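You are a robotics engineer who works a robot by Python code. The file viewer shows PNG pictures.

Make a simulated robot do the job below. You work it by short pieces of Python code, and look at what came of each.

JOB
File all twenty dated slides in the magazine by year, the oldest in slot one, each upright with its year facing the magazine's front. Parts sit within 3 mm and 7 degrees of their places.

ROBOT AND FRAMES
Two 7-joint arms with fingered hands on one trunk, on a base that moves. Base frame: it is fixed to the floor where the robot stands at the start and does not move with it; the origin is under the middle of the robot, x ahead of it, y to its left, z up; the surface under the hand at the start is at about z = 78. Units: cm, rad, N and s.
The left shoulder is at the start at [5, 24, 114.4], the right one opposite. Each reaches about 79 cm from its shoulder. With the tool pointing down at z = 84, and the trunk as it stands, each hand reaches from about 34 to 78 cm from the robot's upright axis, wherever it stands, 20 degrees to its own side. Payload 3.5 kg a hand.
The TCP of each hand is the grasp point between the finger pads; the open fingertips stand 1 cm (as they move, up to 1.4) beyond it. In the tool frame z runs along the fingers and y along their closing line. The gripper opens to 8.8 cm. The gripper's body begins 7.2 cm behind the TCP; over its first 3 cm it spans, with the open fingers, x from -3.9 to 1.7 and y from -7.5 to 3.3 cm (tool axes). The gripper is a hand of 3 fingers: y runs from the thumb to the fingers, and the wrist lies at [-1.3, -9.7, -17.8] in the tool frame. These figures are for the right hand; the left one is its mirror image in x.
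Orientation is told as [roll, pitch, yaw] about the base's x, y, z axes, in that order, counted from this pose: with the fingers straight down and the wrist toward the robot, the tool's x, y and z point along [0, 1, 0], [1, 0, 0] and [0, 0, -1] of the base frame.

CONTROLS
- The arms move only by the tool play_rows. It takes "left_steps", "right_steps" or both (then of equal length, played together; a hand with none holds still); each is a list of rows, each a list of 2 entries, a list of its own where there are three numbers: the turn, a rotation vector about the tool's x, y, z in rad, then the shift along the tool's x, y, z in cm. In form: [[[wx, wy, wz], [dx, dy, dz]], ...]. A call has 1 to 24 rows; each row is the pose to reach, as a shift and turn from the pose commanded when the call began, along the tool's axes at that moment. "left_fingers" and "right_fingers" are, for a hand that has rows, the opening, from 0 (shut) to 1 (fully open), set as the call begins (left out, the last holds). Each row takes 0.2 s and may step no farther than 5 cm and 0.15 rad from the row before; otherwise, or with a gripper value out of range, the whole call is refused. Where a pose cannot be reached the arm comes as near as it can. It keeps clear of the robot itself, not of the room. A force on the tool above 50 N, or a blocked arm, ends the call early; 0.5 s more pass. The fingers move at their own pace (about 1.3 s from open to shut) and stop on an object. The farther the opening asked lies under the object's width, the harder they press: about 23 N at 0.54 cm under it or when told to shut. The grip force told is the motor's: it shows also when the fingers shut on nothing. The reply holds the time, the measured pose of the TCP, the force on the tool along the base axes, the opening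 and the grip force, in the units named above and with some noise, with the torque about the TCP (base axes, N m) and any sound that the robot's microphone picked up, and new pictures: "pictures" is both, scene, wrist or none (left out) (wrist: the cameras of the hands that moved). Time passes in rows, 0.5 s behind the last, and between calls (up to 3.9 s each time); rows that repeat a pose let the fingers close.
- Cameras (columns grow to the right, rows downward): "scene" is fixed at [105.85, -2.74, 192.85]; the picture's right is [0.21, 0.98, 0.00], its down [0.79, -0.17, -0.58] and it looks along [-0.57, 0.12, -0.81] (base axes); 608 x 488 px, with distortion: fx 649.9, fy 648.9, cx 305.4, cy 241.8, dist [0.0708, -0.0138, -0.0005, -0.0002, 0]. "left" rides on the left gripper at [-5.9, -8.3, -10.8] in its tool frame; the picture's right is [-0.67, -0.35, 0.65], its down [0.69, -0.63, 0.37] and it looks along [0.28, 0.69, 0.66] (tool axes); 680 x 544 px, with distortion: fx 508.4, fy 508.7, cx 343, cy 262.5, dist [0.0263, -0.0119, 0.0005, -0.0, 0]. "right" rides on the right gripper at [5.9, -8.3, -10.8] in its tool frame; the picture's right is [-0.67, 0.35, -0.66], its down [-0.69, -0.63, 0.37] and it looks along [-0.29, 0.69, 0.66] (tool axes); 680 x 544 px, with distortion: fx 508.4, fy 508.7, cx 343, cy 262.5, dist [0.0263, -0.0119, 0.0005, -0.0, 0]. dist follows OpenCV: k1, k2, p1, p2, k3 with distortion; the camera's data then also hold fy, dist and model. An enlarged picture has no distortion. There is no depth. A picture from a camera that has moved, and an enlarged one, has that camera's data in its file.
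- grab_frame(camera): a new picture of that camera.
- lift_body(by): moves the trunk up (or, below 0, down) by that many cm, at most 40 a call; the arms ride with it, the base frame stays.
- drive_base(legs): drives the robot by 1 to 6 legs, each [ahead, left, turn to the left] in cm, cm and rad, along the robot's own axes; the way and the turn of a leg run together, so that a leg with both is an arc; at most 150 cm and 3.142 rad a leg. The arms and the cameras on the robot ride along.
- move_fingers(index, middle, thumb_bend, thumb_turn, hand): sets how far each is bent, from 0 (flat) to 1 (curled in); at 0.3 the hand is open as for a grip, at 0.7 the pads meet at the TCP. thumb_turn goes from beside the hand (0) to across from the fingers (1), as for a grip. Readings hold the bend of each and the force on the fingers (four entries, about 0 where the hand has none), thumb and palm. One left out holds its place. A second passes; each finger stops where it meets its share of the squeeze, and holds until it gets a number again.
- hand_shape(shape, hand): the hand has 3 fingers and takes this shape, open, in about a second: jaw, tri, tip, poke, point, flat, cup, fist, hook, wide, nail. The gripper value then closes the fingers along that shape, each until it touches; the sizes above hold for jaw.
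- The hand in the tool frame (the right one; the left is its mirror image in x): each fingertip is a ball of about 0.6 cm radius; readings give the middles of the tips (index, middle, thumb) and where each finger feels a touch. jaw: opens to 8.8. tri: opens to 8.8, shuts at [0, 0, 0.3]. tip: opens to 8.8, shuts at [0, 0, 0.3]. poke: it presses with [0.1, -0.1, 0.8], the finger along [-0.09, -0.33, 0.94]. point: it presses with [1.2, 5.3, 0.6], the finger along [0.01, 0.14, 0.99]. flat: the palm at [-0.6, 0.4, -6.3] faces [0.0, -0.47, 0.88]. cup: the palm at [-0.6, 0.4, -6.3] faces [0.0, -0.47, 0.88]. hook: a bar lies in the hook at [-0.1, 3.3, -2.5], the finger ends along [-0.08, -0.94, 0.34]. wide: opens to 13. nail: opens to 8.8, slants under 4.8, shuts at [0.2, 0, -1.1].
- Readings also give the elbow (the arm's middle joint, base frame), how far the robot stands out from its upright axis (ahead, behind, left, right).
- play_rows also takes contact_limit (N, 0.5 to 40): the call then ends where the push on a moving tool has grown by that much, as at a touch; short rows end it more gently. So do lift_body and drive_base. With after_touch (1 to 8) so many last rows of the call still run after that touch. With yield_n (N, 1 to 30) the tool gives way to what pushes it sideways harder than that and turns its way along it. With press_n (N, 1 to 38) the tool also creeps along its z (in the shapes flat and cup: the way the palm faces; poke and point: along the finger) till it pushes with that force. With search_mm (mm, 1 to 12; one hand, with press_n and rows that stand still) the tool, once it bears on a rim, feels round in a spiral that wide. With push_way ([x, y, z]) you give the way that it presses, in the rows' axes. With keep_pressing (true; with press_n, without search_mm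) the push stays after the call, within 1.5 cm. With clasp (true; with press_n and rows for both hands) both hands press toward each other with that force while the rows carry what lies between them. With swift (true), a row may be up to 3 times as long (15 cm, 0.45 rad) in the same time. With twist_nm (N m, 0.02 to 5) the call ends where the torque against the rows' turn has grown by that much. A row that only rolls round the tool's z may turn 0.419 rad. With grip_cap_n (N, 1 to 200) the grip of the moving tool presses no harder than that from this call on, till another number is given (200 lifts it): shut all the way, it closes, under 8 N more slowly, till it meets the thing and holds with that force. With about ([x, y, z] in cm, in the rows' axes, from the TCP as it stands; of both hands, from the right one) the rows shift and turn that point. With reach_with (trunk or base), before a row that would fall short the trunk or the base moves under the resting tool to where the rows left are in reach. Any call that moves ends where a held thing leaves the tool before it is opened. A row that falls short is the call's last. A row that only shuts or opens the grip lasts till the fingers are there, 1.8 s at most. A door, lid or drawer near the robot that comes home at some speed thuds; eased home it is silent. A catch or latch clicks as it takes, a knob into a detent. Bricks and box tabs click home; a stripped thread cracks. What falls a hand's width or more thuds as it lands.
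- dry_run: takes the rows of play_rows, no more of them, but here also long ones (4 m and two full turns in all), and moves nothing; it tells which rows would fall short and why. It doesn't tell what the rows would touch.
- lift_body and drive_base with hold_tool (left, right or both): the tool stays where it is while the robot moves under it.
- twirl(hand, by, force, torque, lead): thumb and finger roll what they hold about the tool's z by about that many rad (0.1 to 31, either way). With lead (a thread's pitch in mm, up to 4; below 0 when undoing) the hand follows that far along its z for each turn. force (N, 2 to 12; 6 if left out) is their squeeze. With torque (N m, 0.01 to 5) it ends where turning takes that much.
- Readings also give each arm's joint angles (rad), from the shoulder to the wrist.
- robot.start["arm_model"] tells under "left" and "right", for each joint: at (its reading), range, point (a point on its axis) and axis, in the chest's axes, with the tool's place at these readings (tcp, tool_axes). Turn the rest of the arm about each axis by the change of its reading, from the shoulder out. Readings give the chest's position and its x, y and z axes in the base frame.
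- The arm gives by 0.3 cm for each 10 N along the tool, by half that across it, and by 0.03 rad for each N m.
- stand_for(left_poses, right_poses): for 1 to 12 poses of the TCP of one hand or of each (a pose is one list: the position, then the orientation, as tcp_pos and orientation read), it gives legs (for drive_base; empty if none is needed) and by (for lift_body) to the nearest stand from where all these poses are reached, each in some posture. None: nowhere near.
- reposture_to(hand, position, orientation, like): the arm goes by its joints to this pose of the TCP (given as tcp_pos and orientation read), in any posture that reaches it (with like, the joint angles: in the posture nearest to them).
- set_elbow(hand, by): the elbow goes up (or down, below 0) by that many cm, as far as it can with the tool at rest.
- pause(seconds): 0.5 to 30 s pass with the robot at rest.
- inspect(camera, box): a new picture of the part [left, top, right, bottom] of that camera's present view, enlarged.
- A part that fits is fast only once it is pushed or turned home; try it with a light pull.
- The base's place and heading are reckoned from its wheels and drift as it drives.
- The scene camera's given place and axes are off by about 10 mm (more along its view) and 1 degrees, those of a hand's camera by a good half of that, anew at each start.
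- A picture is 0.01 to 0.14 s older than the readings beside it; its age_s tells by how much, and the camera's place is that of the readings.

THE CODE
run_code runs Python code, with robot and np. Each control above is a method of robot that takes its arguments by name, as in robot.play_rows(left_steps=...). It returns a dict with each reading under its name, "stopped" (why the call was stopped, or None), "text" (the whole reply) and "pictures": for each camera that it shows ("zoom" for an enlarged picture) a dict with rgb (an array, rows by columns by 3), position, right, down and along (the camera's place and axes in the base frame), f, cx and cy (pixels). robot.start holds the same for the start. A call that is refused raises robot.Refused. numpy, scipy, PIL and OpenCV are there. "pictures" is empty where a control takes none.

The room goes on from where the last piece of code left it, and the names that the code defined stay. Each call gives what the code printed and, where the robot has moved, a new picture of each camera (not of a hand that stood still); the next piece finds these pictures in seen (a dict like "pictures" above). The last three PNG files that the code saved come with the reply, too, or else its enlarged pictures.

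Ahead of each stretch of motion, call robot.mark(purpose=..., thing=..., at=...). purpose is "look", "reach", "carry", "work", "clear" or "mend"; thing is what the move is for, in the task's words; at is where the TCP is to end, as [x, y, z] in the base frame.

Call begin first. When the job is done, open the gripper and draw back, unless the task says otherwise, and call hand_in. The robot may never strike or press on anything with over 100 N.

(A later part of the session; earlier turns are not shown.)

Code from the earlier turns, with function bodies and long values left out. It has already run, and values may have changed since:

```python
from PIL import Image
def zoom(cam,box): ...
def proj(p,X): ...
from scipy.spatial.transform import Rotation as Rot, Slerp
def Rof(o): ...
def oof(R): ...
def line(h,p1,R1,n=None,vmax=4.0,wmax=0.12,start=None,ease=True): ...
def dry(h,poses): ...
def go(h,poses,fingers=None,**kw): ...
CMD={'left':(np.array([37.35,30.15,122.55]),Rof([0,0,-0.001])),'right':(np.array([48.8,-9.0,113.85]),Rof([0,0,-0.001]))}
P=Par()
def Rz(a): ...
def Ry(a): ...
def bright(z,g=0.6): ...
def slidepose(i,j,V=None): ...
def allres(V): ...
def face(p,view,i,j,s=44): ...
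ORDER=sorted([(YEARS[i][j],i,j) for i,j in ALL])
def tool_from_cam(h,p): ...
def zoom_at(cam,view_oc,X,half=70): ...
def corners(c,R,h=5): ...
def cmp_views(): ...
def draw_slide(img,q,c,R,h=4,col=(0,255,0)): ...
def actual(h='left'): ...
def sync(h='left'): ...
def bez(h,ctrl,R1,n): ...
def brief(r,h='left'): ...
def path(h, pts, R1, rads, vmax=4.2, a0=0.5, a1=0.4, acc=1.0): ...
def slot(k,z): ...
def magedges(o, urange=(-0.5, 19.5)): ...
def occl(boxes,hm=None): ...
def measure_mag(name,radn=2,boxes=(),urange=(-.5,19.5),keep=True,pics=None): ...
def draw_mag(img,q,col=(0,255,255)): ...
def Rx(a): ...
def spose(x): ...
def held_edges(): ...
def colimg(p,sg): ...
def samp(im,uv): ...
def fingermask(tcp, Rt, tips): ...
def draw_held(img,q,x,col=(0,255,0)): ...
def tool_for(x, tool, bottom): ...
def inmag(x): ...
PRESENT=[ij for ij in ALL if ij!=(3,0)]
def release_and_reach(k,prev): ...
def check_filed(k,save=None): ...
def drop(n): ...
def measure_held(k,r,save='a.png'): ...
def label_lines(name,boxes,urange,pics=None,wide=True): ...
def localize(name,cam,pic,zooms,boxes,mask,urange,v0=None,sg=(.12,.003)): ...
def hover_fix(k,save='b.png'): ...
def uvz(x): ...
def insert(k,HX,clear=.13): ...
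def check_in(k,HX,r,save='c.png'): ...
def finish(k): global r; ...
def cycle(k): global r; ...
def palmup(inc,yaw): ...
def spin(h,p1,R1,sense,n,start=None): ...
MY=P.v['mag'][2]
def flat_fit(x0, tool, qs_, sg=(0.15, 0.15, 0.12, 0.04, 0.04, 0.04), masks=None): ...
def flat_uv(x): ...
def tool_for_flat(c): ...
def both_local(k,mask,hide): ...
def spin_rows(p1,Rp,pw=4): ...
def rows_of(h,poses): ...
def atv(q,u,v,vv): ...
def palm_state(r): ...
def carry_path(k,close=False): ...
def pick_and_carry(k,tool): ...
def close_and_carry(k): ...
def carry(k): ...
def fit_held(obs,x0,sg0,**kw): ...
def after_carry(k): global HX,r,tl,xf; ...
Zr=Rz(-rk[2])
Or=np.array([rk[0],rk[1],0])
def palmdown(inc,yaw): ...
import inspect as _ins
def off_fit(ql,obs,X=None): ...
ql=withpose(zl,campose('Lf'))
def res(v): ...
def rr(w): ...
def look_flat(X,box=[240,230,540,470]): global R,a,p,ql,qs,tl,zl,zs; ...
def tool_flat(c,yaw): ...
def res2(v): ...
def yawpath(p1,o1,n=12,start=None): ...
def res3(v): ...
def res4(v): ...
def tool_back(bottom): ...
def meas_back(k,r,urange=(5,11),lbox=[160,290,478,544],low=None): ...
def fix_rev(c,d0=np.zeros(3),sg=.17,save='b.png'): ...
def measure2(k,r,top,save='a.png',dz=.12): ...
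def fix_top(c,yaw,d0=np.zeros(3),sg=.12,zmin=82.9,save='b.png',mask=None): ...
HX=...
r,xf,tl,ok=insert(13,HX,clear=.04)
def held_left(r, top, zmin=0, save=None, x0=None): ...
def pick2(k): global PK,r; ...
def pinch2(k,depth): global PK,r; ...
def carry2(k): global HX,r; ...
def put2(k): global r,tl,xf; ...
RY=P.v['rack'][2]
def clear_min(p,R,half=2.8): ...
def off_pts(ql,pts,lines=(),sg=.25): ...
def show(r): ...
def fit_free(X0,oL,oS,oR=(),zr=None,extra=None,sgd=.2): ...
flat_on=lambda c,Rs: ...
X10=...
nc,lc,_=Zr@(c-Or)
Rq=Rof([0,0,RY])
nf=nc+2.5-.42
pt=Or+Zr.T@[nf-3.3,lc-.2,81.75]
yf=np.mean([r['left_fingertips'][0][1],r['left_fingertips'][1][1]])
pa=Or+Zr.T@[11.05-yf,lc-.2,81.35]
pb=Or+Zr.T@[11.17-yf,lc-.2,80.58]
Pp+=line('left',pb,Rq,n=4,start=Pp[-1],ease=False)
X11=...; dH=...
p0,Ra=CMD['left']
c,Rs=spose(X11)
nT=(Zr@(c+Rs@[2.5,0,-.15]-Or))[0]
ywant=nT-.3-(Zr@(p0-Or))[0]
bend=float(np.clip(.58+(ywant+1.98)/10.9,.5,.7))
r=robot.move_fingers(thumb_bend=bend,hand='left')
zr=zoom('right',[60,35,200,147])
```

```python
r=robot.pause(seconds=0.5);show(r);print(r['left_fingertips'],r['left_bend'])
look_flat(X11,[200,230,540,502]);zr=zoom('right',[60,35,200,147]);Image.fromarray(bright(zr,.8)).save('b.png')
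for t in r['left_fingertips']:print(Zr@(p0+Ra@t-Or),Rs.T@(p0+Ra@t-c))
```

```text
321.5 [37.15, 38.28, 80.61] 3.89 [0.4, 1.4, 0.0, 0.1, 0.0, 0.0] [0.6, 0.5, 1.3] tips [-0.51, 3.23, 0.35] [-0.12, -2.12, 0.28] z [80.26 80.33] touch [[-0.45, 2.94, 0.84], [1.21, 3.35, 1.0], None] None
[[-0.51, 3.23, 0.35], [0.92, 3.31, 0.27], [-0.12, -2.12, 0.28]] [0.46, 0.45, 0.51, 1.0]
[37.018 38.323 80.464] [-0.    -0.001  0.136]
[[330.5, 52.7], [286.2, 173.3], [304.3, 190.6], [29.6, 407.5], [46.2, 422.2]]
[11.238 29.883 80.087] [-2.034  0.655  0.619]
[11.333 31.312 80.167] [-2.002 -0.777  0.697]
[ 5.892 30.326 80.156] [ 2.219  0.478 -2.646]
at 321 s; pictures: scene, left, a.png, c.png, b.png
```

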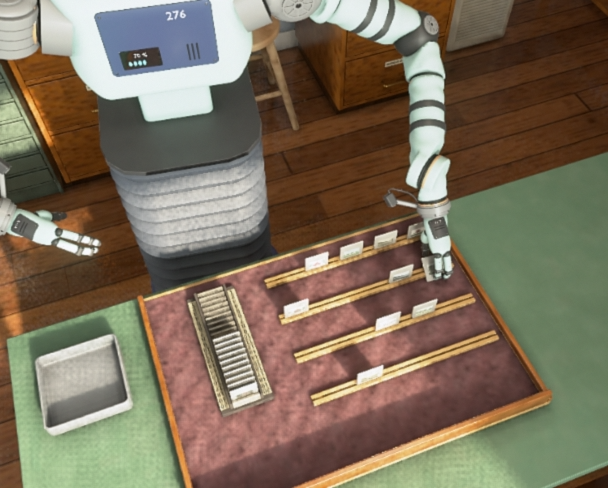

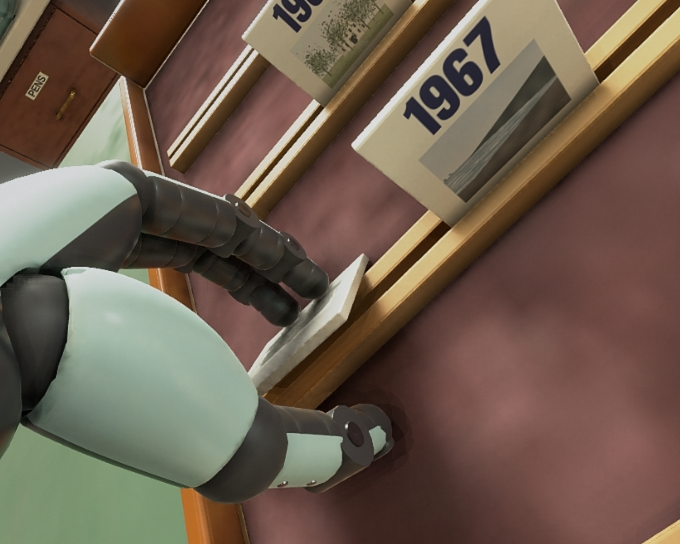

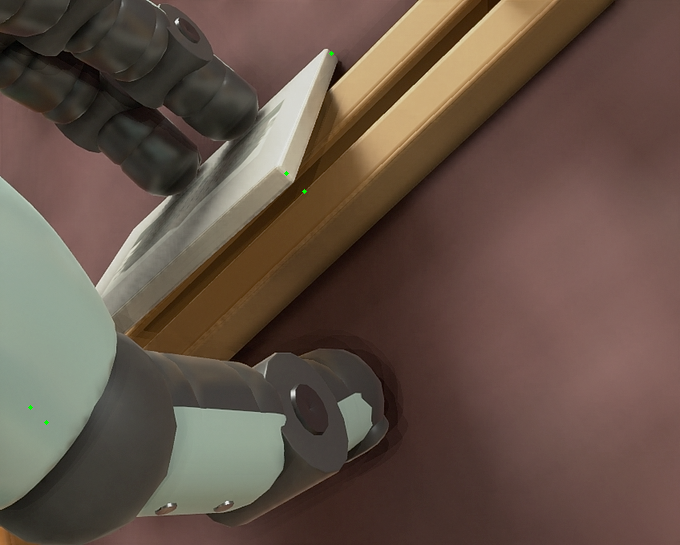

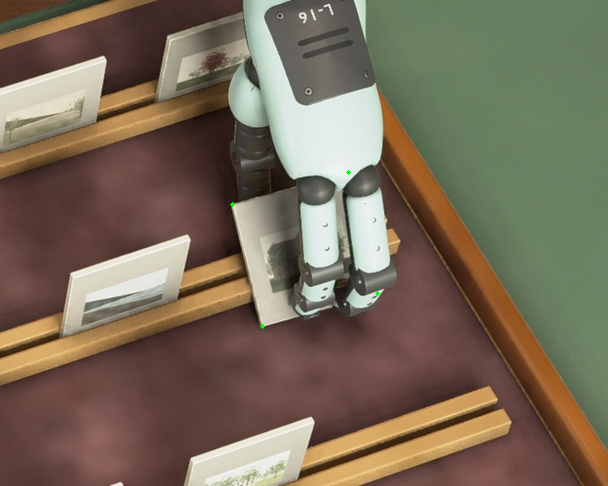

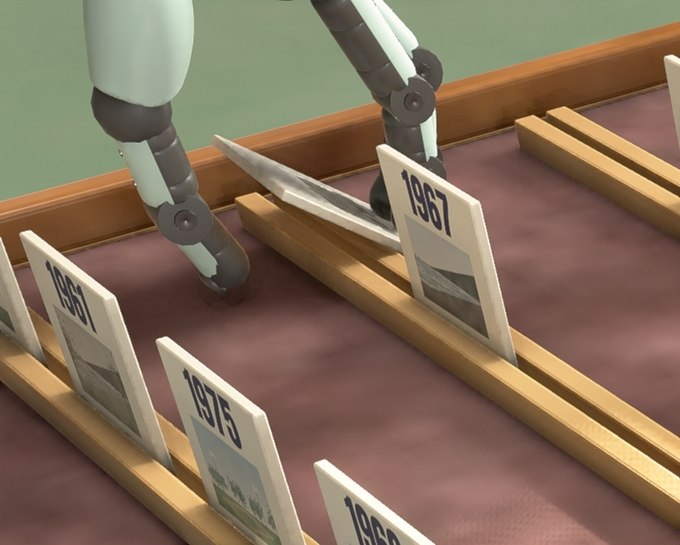

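```python
r=robot.move_fingers(thumb_bend=0.555,hand='left');show(r);print(r['left_fingertips'],r['left_bend'])
look_flat(X11,[200,230,540,502]);zr=zoom('right',[60,35,200,147]);Image.fromarray(bright(zr,.8)).save('b.png')
for t in r['left_fingertips']:print(Zr@(p0+Ra@t-Or),Rs.T@(p0+Ra@t-c))
```

```text
322.6 [37.15, 38.28, 80.61] 4.06 [0.3, 1.5, 0.0, 0.0, 0.1, 0.0] [-0.3, 0.0, 1.3] tips [-0.51, 3.23, 0.35] [-0.07, -2.25, 0.31] z [80.26 80.3 ] touch [[-0.55, 2.91, 0.87], [1.21, 3.2, 0.88], None] None
[[-0.51, 3.23, 0.35], [0.92, 3.31, 0.27], [-0.07, -2.25, 0.31]] [0.46, 0.45, 0.52, 1.0]
[37.018 38.323 80.465] [-0.    -0.001  0.136]
[[330.5, 52.7], [286.2, 173.3], [304.3, 190.6], [29.6, 407.5], [46.2, 422.2]]
[11.238 29.883 80.087] [-2.034  0.655  0.619]
[11.333 31.312 80.167] [-2.002 -0.777  0.697]
[ 5.763 30.378 80.126] [ 2.304  0.433 -2.751]
at 323 s; pictures: scene, a.png, c.png, b.png
```

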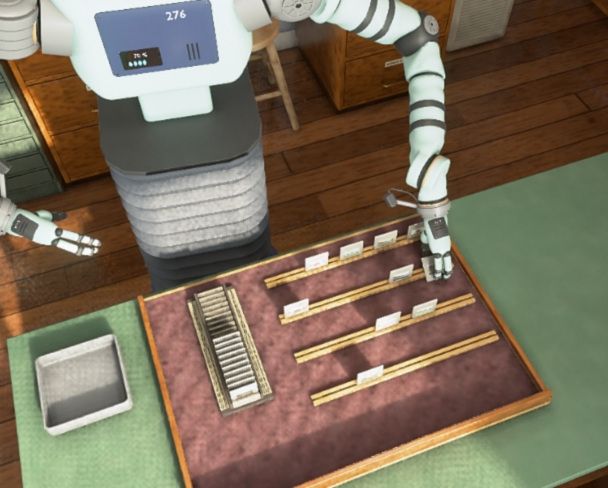

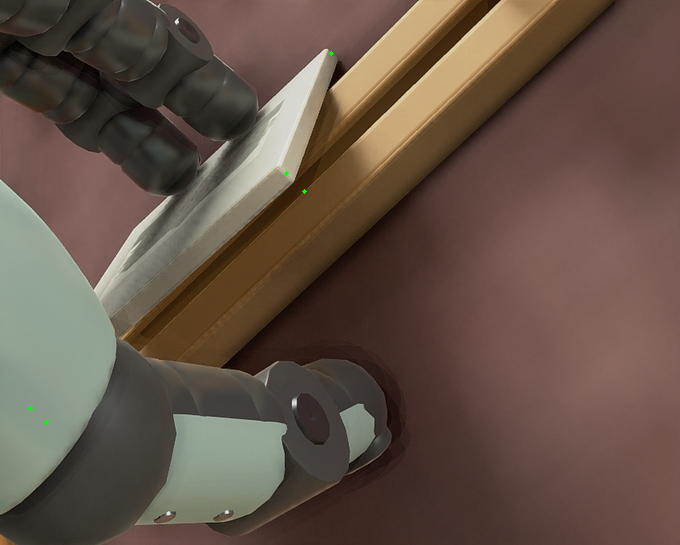

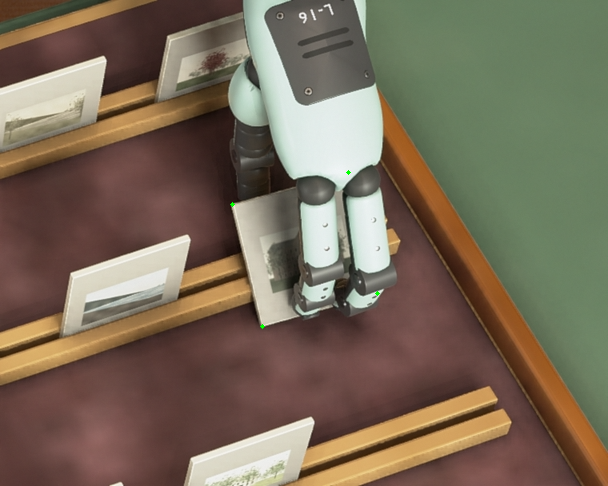

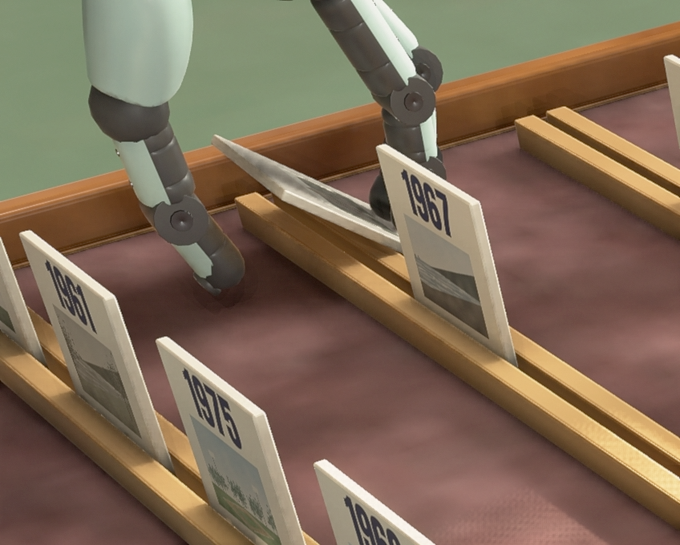

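```python
r=robot.move_fingers(thumb_bend=0.67,hand='left')
if r['left_fingertips'][2][1]<-1.2: r=robot.pause(seconds=0.7)
show(r);print(r['left_fingertips'],r['left_bend'])
look_flat(X11,[200,230,540,502]);zr=zoom('right',[60,35,200,147]);Image.fromarray(bright(zr,.8)).save('b.png')
for t in r['left_fingertips']:print(Zr@(p0+Ra@t-Or),Rs.T@(p0+Ra@t-c))
```

```text
324.6 [37.15, 38.27, 80.61] 2.81 [0.5, 1.4, 0.0, 0.0, 0.0, 0.0] [0.7, 0.3, 2.2] tips [-0.51, 3.23, 0.35] [-0.23, -0.91, 0.29] z [80.25 80.32] touch [[-0.49, 2.92, 0.85], [1.16, 3.14, 0.9], None] None
[[-0.51, 3.23, 0.35], [0.92, 3.31, 0.27], [-0.23, -0.91, 0.29]] [0.46, 0.45, 0.67, 1.0]
[37.017 38.322 80.463] [-0.    -0.     0.136]
[[330.4, 52.6], [286.0, 173.3], [304.1, 190.5], [29.5, 407.5], [46.1, 422.2]]
[11.238 29.883 80.087] [-2.034  0.655  0.619]
[11.333 31.312 80.167] [-2.002 -0.777  0.697]
[ 7.101 30.204 80.146] [ 1.26   0.54  -1.902]
at 325 s; pictures: scene, left, a.png, c.png, b.png
```

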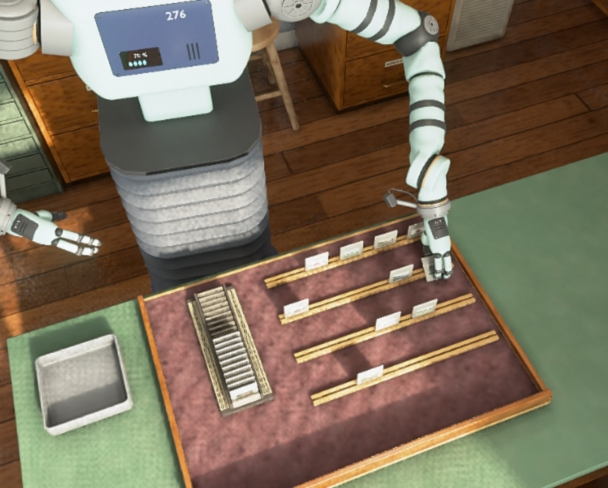

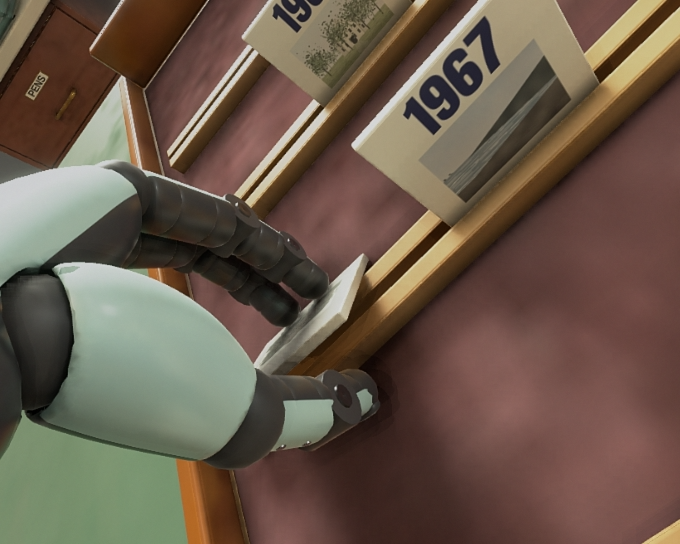

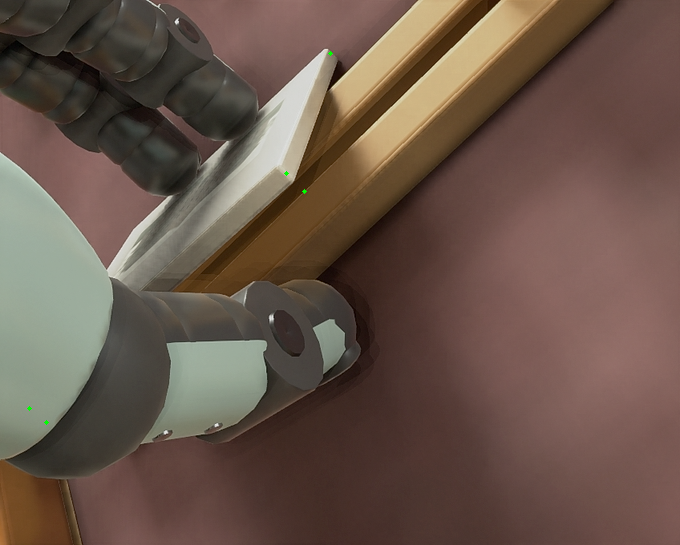

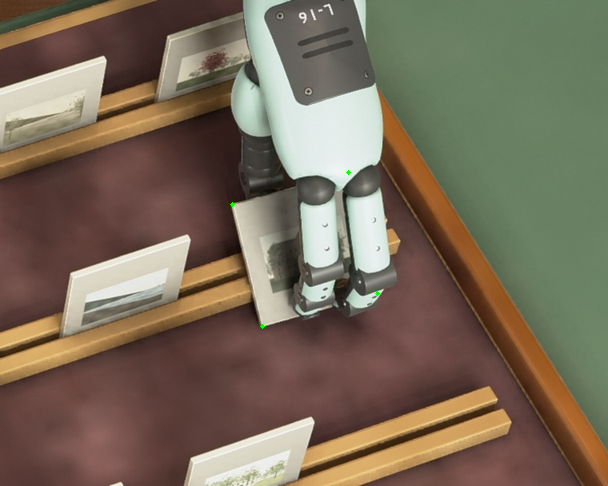

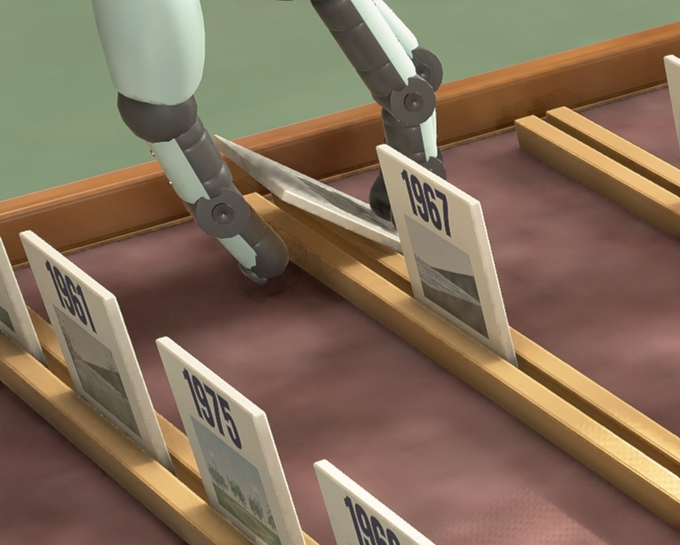

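```python
p0,Ra=CMD['left'];q=Zr@(p0-Or);Rq=Rof([0,0,X11[5]-np.pi+.02]);w_=Rot.from_matrix(Ra.T@Rq).as_rotvec()
way=[(.05,.25),(.27,.7),(.6,1.15),(1.0,1.6),(1.45,2.0),(1.95,2.38),(2.4,2.7)]
Pp=[(Or+Zr.T@[q[0]+dn,q[1]+(30.62-q[1])*(i+1)/7,q[2]+dz],Ra@Rot.from_rotvec(w_*(i+1)/7).as_matrix()) for i,(dn,dz) in enumerate(way)]
robot.mark(purpose='mend',thing='slide 1976: stand it up between the pads',at=(Or+Zr.T@[11.4,30.62,83.5]).tolist())
r=go('left',Pp,contact_limit=4);show(r)
if not r['stopped']:
    r=go('left',line('left',Or+Zr.T@[11.35,30.62,83.5],Rq,n=4),fingers=1.3/8.8,grip_cap_n=10,contact_limit=4);show(r)
X12=np.r_[Or+Zr.T@[11.0,30.6,81.68],0,-1.42,X11[5]];look_flat(X12,[270,280,530,488]);zr=zoom('right',[60,25,200,137]);Image.fromarray(bright(zr,.8)).save('b.png')
```

```text
326.5 [39.5, 38.76, 83.16] 2.83 [0.1, 0.0, 0.0, 0.1, 0.0, 0.0] [0.1, -0.2, 0.0] tips [-0.51, 3.23, 0.35] [-0.23, -0.91, 0.29] z [82.82 82.87] touch None None
327.8 [40.32, 38.91, 83.64] 1.37 [0.0, 0.1, 0.0, 0.0, 0.1, 0.0] [0.5, 0.2, 0.9] tips [-0.51, 1.28, 0.27] [0.09, -1.27, 0.18] z [83.37 83.46] touch None None
[40.226 39.137 83.555] [-0.004 -0.002  0.118]
[[523.0, 170.7], [317.3, 99.3], [332.5, 123.1], [-10.6, 392.4], [-0.9, 417.2]]
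at 328 s; pictures: scene, left, a.png, c.png, b.png
```

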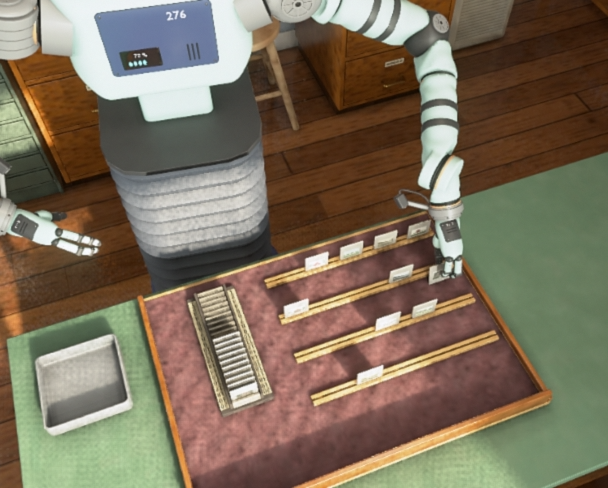

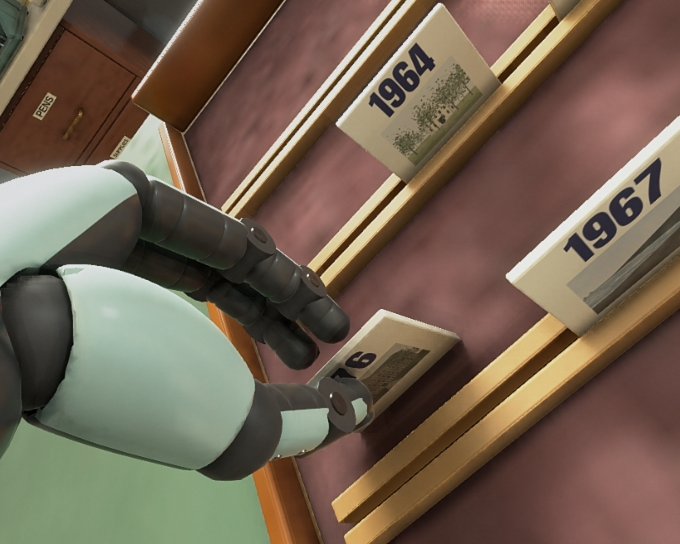

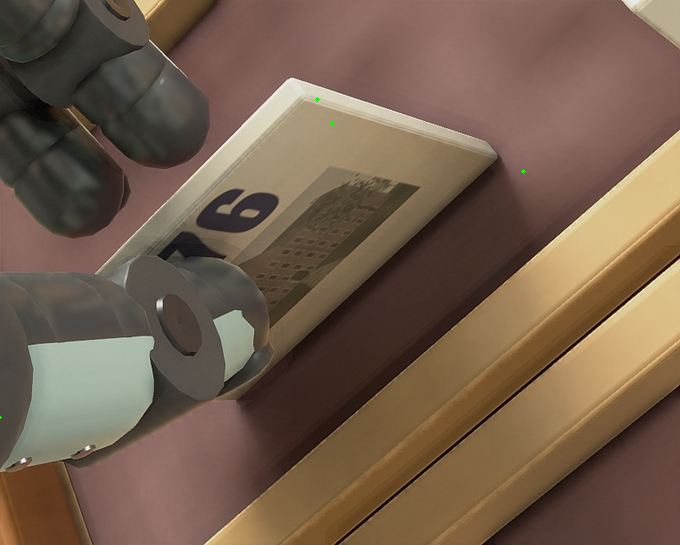

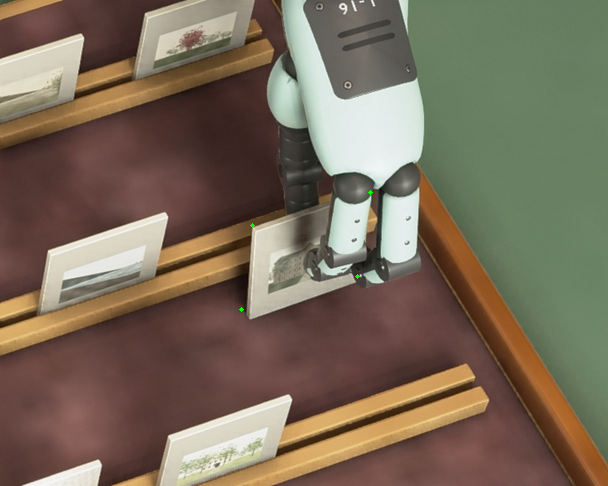

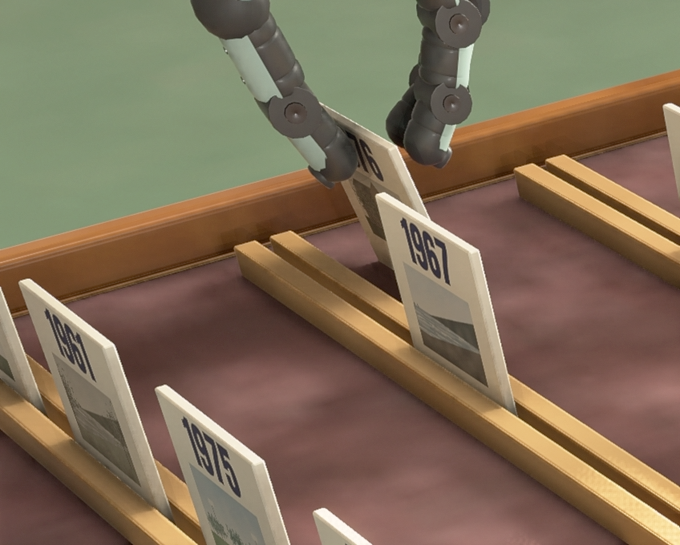

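```python
X12,dH=fit_free(X12,[((2.5,2.5,.15),(290,78)),((2.5,2.5,-.15),(303,96)),((-2.5,2.5,.15),(490,142)),((-2.5,2.5,-.15),(498,157)),((-2.5,-2.5,-.15),(237,400))],[((2.5,2.5,.15),(254,230)),((-2.5,2.5,.15),(250,319))],extra=lambda c,Rs:[((c+Rs@[-2.5,y,-.15])[2]-79.18)/.04 for y in (2.5,-2.5)])
CMD['left']=(tl[0]+dH,tl[1]);p0,Ra=CMD['left'];c,Rs=spose(X12);print(Zr@(p0-Or))
for t in r['left_fingertips']:print(Zr@(p0+Ra@t-Or),Rs.T@(p0+Ra@t-c))
B0=c+Rs@[-2.5,0,0];Sv=Rs[:,1];yw=np.arctan2(-Sv[1],-Sv[0])-np.pi/2;print(Zr@(B0-Or),yw)
```

```text
[40.095 38.969 81.665  0.009 -1.378  3.282 -0.08  -0.069 -0.118  6.    15.   ] [-0.6 -1.1  1.   1.  -1.9 -0.6  1.4  0.7  0.  -0.1  1.1  0.5 -1.  -0.4 -0.4 -0.3 -0.6  0.   0.   0.2 -0. ]
centre [11.263 30.642 81.665] T angle 179.67265679406538 {'A': [11.59, 33.14, 79.18], 'B': [11.6, 28.14, 79.19], 'C': [10.64, 28.14, 84.09], 'D': [10.63, 33.14, 84.09]}
[11.328 30.732 83.437]
[12.594 30.185 83.172] [1.223 0.463 1.594]
[12.862 31.568 83.127] [ 1.129 -0.919  1.854]
[10.061 30.856 83.254] [ 1.79  -0.215 -0.873]
[11.743 30.639 79.212] 0.1491479056500331
at 328 s; pictures: none, as the robot has not moved
```

```python
g=Or+Zr.T@[11.8,30.64,83.5];Rq=Rof([0,0,yw])
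r=go('left',line('left',g,Rq,n=2,ease=False));r=go('left',[CMD['left']]*2,fingers=0.0,grip_cap_n=10);show(r);print(r['left_fingertips'],r['left_finger forces'])
f=r['left_finger forces']
if min(f[0],f[1])>.5 and f[4]>4:
    t0,e0,i0=held_left(r,-.68)
    robot.mark(purpose='carry',thing='slide 1976 to slot 10',at=slot(10,86.3).tolist())
    p0,Ra=CMD['left'];r=go('left',[(p0+[0,0,h],Ra) for h in (.25,.6)]);show(r)
    t1,e1,i1=held_left(r,-.68);Image.fromarray(np.hstack([i0,i1])).save('c.png');PK=(t1,e1)
```

```text
330.1 [40.86, 38.86, 83.53] 0.0 [5.2, 3.6, 0.1, 0.0, 8.7, 0.0] [0.7, 0.1, 0.3] tips [-0.45, 0.43, 0.24] [-0.04, -0.63, 0.22] z [83.29 83.31] touch [[-0.51, 0.13, 0.36], [0.88, 0.1, 0.22], [-0.02, -0.22, 0.19]] None
[[-0.45, 0.43, 0.24], [0.98, 0.39, 0.35], [-0.04, -0.63, 0.22]] [5.2, 3.6, 0.1, 0.0, 8.7, 0.0]
  held: top in tool [ 0.093  0.012 -0.675] roll/tilt/yaw [0.005 0.083 0.076] [(445, np.float64(-0.68)), (447, np.float64(-0.68)), (444, np.float64(-0.67))]
330.8 [40.95, 38.95, 84.17] 0.0 [5.3, 3.7, 0.0, 0.0, 8.9, 0.0] [0.1, 0.6, 0.0] tips [-0.45, 0.43, 0.24] [-0.04, -0.63, 0.22] z [83.93 83.95] touch [[-0.54, 0.19, 0.29], [0.91, -0.03, 0.31], [0.09, -0.22, 0.18]] None
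  held: top in tool [ 0.078 -0.002 -0.706] roll/tilt/yaw [0.03  0.083 0.088] [(398, np.float64(-0.71)), (401, np.float64(-0.71)), (397, np.float64(-0.69))]
at 331 s; pictures: scene, left, c.png
```

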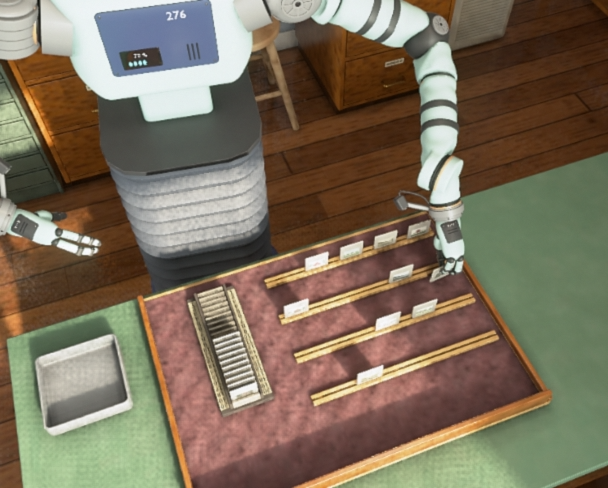

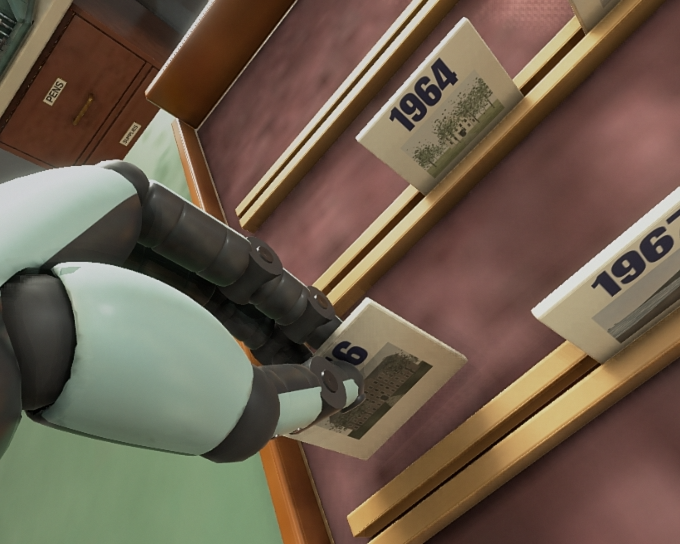

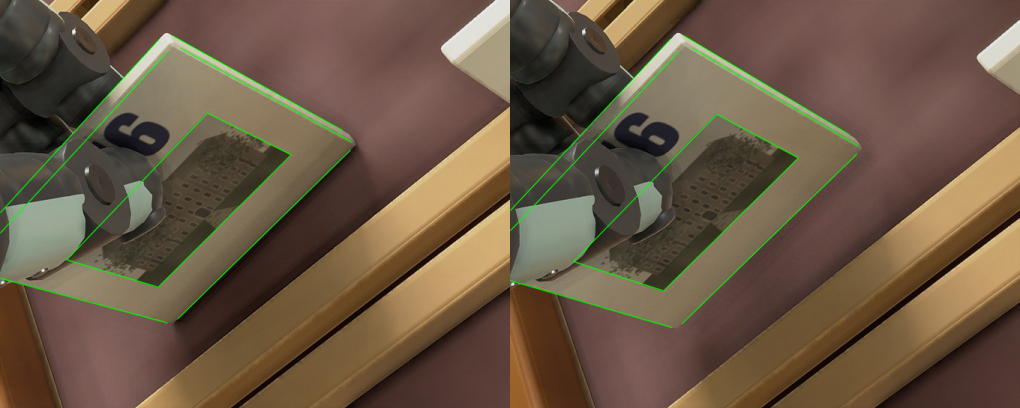

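```python
def carry2(k):
    global r,HX
    yr,i,j=ORDER[k-1];t,e=PK;a,R,p=actual();CMD['left']=(a,CMD['left'][1]);Zm=Rz(MY)
    o=oof(R);Rsl=Rot.from_euler('xyz',e+[0,o[1],o[2]]).as_matrix();R1=Zm@Rsl.T@R
    hov=slot(k,88.1)-R1@t+Zm@[.15,.08,-.05];near=any(ii==i and jj==j-1 for ii,jj in PRESENT)
    z0=92.5 if near else 91.2;via=np.r_[(hov+Zm@[-.8,0,0])[:2],90.8]
    for vm in (2.4,2.7,3.0,3.3,3.6,4.0):
        Pp=path('left',[np.r_[a[:2],z0],via,hov],R1,[(2.4,3.0),(2.5,1.5)],vmax=vm,a0=.5,acc=.55)
        if len(Pp)<=24:break
    tx=dry('left',Pp)
    if 'every row' not in tx: print(tx);return False
    r=go('left',Pp);f=r['left_finger forces']
    if (i,j) in PRESENT:PRESENT.remove((i,j))
    print('carried',len(Pp),'rows at',vm,f,'elbow',r['left_elbow'],'q',r['left_joint angles'],[l for l in r['text'].split('\n') if 'sound' in l or 'reach' in l or 'hear' in l])
    if r['stopped'] or min(f[0],f[1])<.4 or f[4]<4:return False
    held_left(r,t[2])
    HX=measure2(k,r,t[2]-.1);x,(a,Rt),tips=HX;tt=Rt.T@(x[:3]-a);b,ee=uvz(x)
    return bool(abs(tt[0])<.55 and abs(tt[1])<.65 and -1.0<tt[2]<.1 and np.abs(ee).max()<8 and abs(b[0]-(k-1)*1.202)<1.0)
ok=carry2(10);print(ok)
```

```text
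carried 24 rows at 3.0 [5.6, 3.7, 0.0, 0.0, 9.3, 0.0] elbow [19.88, 19.29, 101.14] q [0.524, 0.209, -0.885, 1.677, 0.398, -1.726, 1.649] []
  held: top in tool [ 0.17   0.007 -0.608] roll/tilt/yaw [-0.056  0.088  0.038] [(365, np.float64(-0.61)), (368, np.float64(-0.61)), (366, np.float64(-0.6))]
edges (37, 11, 0.85) (15, 0, 0.91) vL [ 0.078 -0.162 -0.026  0.009  0.    -0.001] top in tool [ 0.15  -0.072 -0.724]
   806 slot 10 du 0.10 dv -0.30 zb 83.22 roll/tilt/yaw deg [-3.2  0.  -3. ]
   805 slot 10 du 0.10 dv -0.30 zb 83.22 roll/tilt/yaw deg [-3.2  0.  -3. ]
   803 slot 10 du 0.10 dv -0.30 zb 83.22 roll/tilt/yaw deg [-3.2  0.1 -3. ]
   803 slot 10 du 0.09 dv -0.30 zb 83.22 roll/tilt/yaw deg [-3.2  0.1 -3. ]
True
at 337 s; pictures: scene, left, a.png
```

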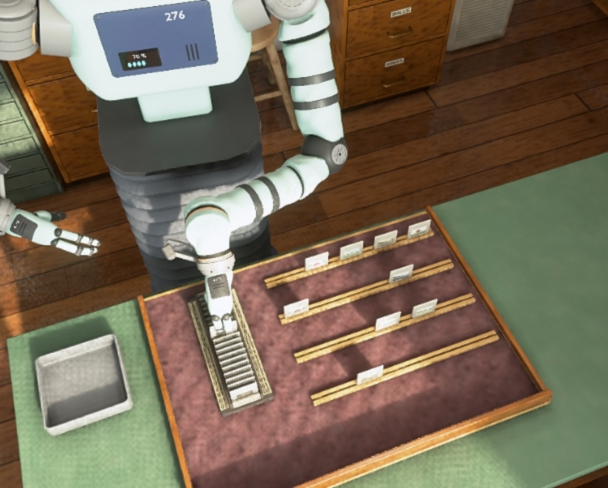

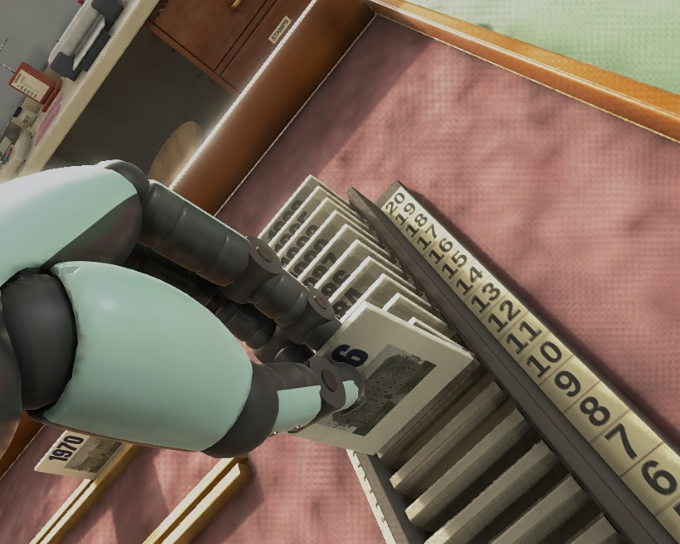

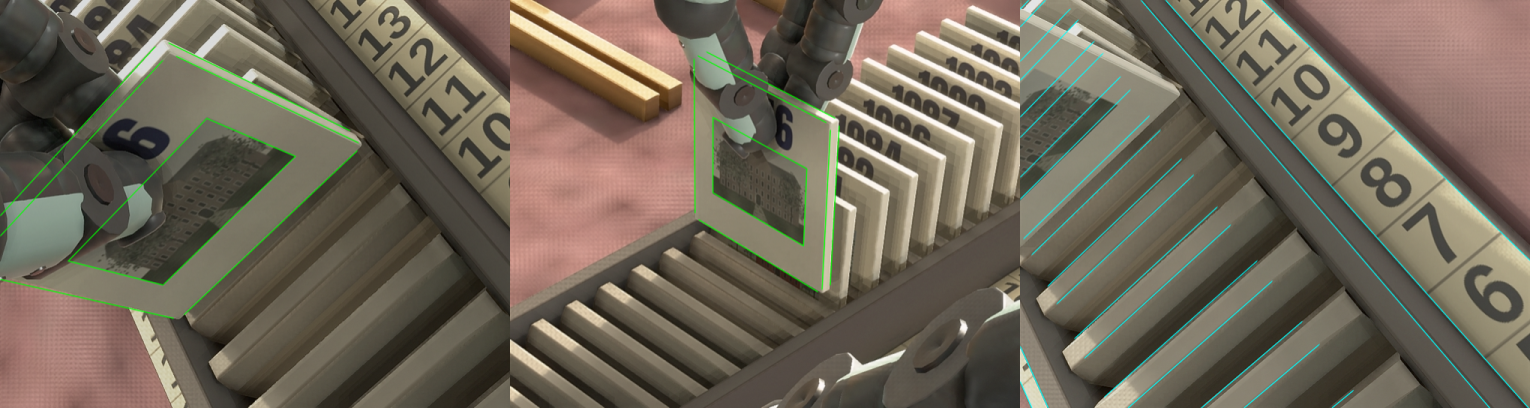

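```python
def put2(k):
    global r,xf,tl
    r,xf,tl,ok=insert(k,HX,clear=-0.1);b,e=uvz(xf)
    if r['stopped'] or abs(b[0]-(k-1)*1.202)>.17 or abs(b[1])>.16 or b[2]>82.0 or np.abs(e).max()>2.5:print('insert check failed');return False
    return finish(k)
print(put2(10))
```

```text
aim bottom z 81.72 force [0.1, 0.2, 0.4] [5.8, 3.6, 0.0, 0.1, 9.3, 0.0]
(31, 10, 0.67) (13, 0, 0.84) rigid: slot 10 du -0.06 dv 0.09 zb 81.60 roll/tilt/yaw deg [ 0.5  0.1 -0.4] 
   fit: slot 10 du -0.05 dv -0.00 zb 81.58 roll/tilt/yaw deg [-0.7  0.  -0.4]
t 342.8 None elbow [0.98, 42.04, 110.19] q [-0.159, 1.04, -0.557, 2.285, 0.456, -1.314, 1.536] []
SEATED 1976 slot 10 du 0.03 dv -0.04 zb 80.16 roll/tilt/yaw deg [-0.3 -0.  -0. ]
True
at 343 s; pictures: scene, left, c.png, d.png
```

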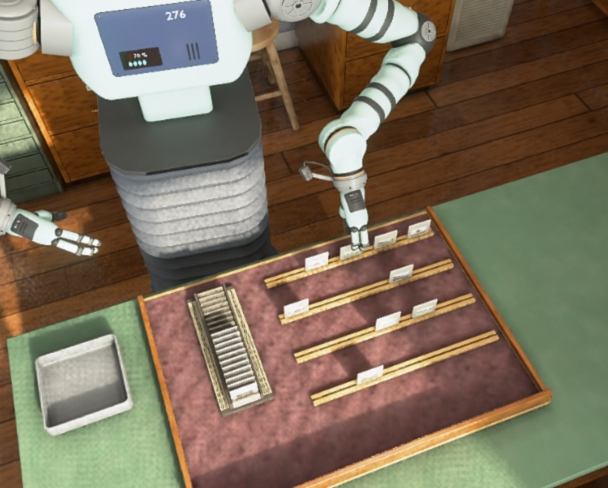

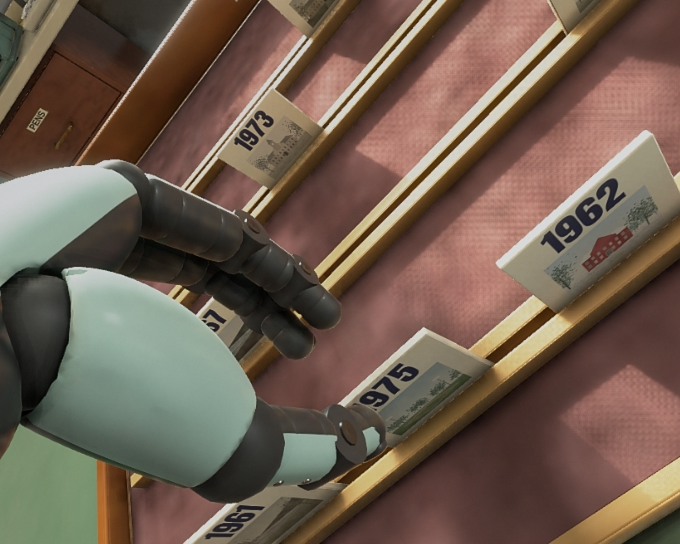

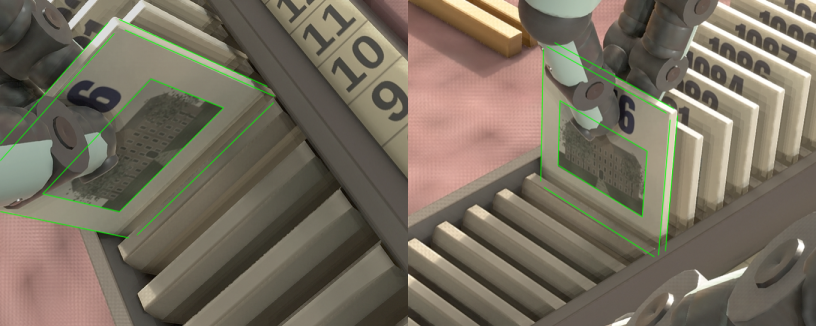

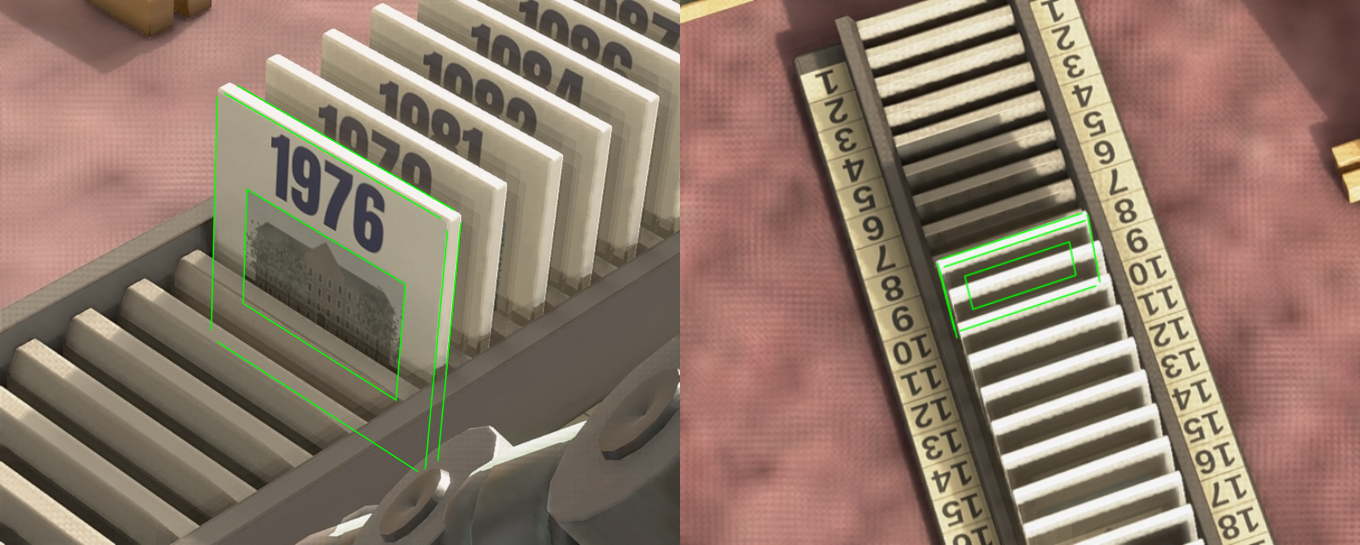

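```python
_slidepose=slidepose;SHIFT={(1,3):-.68}
def slidepose(i,j,V=None):
    c,R=_slidepose(i,j,V);return c+R@[0,SHIFT.get((i,j),0),0],R
CAP=4
def pick2(k):
    global r,PK
    yr,i,j=ORDER[k-1];c,Rs=slidepose(i,j);yw=P.v['rack'][2];Rg=Rof([0,0,yw])
    tool=fix_top(c,yw,np.array([-.15,-.03,-.05]),sg=.15,zmin=80.45)
    if np.abs(Rs.T@(tool[0]-c)-[.1,0,2.2]).max()>.7:print('hover off');return False
    CMD['left']=tool;g=c+Rs@[.12,0,-.78]
    robot.mark(purpose='reach',thing=f'slide {yr}',at=g.tolist())
    d0=tool[0]-actual()[0];r=go('left',line('left',g,Rg,n=4))
    if r['stopped']:return False
    tl=fix_top(c,yw,d0,sg=.1,zmin=80.45);d=Rs.T@(tl[0]-c)
    if not(-1.02<d[2]<-.6 and -.08<d[0]<.34 and abs(d[1])<.4): print('grasp pose off',d);CMD['left']=tl;return False
    return pinch2(k,d[2])
def pinch2(k,depth):
    global r,PK
    yr,i,j=ORDER[k-1]
    r=go('left',[CMD['left']]*2,fingers=0.0,grip_cap_n=CAP);f=r['left_finger forces'];print('closed',r['t'],f,r['left_fingertips'],r.get('left_mean force'))
    if r['stopped'] or min(f[0],f[1])<.2 or f[4]<1.8:print('grip not confirmed');return False
    t0,e0,i0=held_left(r,depth,80.45)
    robot.mark(purpose='carry',thing=f'slide {yr} to slot {k}',at=slot(k,86.1).tolist())
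    p0,Ra=CMD['left'];r=go('left',[(p0+[0,0,h],Ra) for h in (.3,.72,1.15)],contact_limit=3);f=r['left_finger forces'];print('lifted',f,r['left_contact_force'])
    t1,e1,i1=held_left(r,depth,80.45);Image.fromarray(np.hstack([i0,i1])).save('c.png');PK=(t1,e1)
    return bool(not r['stopped'] and min(f[0],f[1])>.25 and f[4]>1.8 and t1[2]<-.55 and t1[2]-t0[2]<.2)
src=_ins.getsource(carry2).replace("min(f[0],f[1])<.4 or f[4]<4","min(f[0],f[1])<.2 or f[4]<1.5").replace("-1.0<tt[2]","-1.25<tt[2]");exec(src)
ok=pick2(9);print(ok)
```

```text
d [-0.2   -0.123 -0.025] [([-0.2, -0.12, -0.02], 231), ([-0.2, -0.12, -0.03], 230), ([-0.21, -0.13, -0.01], 231)] tcp-slide [-0.066 -0.066  1.997]
d [-0.197 -0.128 -0.016] [([-0.2, -0.13, -0.02], 181), ([-0.18, -0.12, -0.04], 178), ([-0.21, -0.14, 0.0], 177)] tcp-slide [ 0.054  0.001 -0.905]
closed 345.6 [2.1, 2.9, 0.0, 0.1, 4.9, 0.1] [[-0.5, 0.62, 0.31], [0.86, 0.57, 0.47], [0.02, -0.63, 0.42]] [-0.15, 0.02, 0.16]
  held: top in tool [-0.002 -0.003 -0.893] roll/tilt/yaw [-0.002 -0.     0.015] [(159, np.float64(-0.89)), (156, np.float64(-0.86)), (151, np.float64(-0.83))]
lifted [2.8, 2.2, 0.1, 0.1, 5.1, 0.0] [-0.2, -0.3, 0.6]
  held: top in tool [-0.011 -0.001 -0.91 ] roll/tilt/yaw [-0.013  0.017  0.086] [(283, np.float64(-0.91)), (280, np.float64(-0.9)), (277, np.float64(-0.88))]
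True
at 347 s; pictures: scene, left, b.png, c.png
```

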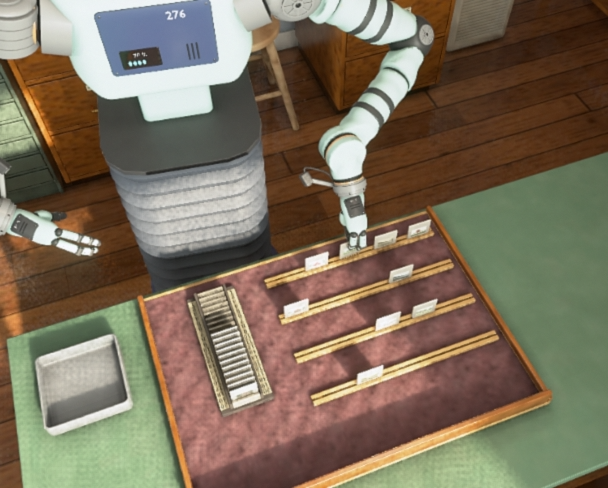

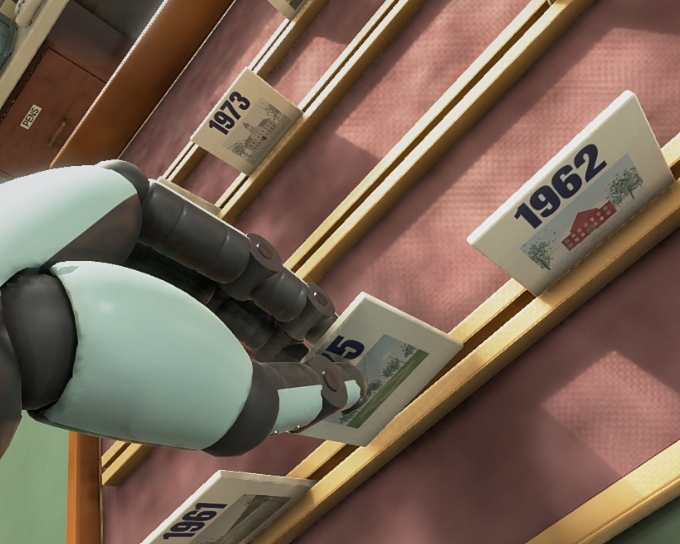

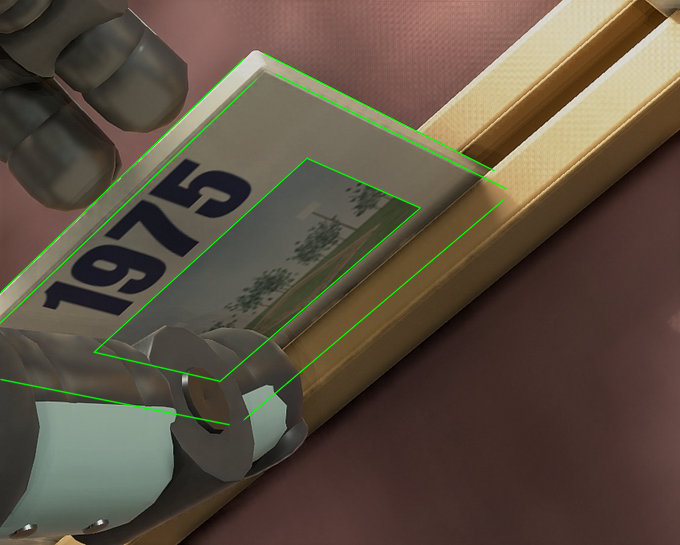

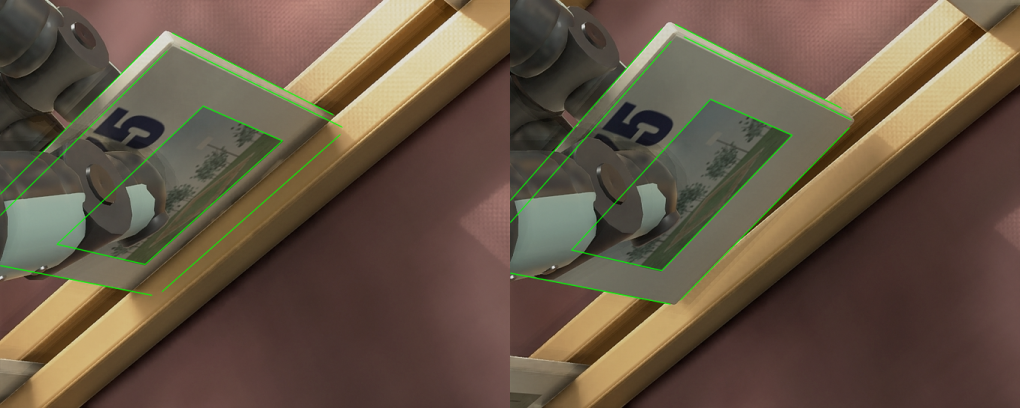

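```python
ok=carry2(9);print(ok)
```

```text
carried 21 rows at 2.4 [2.7, 2.3, 0.1, 0.0, 5.0, 0.0] elbow [21.24, 19.73, 102.06] q [0.576, 0.227, -0.93, 1.672, 0.532, -1.813, 1.724] []
  held: top in tool [ 0.014  0.022 -0.879] roll/tilt/yaw [-0.002  0.034  0.1  ] [(361, np.float64(-0.88)), (360, np.float64(-0.87)), (357, np.float64(-0.86))]
edges (35, 10, 0.73) (14, 0, 0.98) vL [-0.05  -0.058 -0.158  0.008 -0.002  0.001] top in tool [-0.015 -0.066 -1.006]
   823 slot 9 du 0.20 dv -0.27 zb 83.28 roll/tilt/yaw deg [-0.1  0.7  0.6]
   822 slot 9 du 0.20 dv -0.26 zb 83.28 roll/tilt/yaw deg [-0.1  0.7  0.6]
   820 slot 9 du 0.20 dv -0.26 zb 83.28 roll/tilt/yaw deg [-0.1  0.7  0.6]
   814 slot 9 du 0.20 dv -0.27 zb 83.28 roll/tilt/yaw deg [-0.1  0.7  0.6]
True
at 352 s; pictures: scene, left, a.png
```

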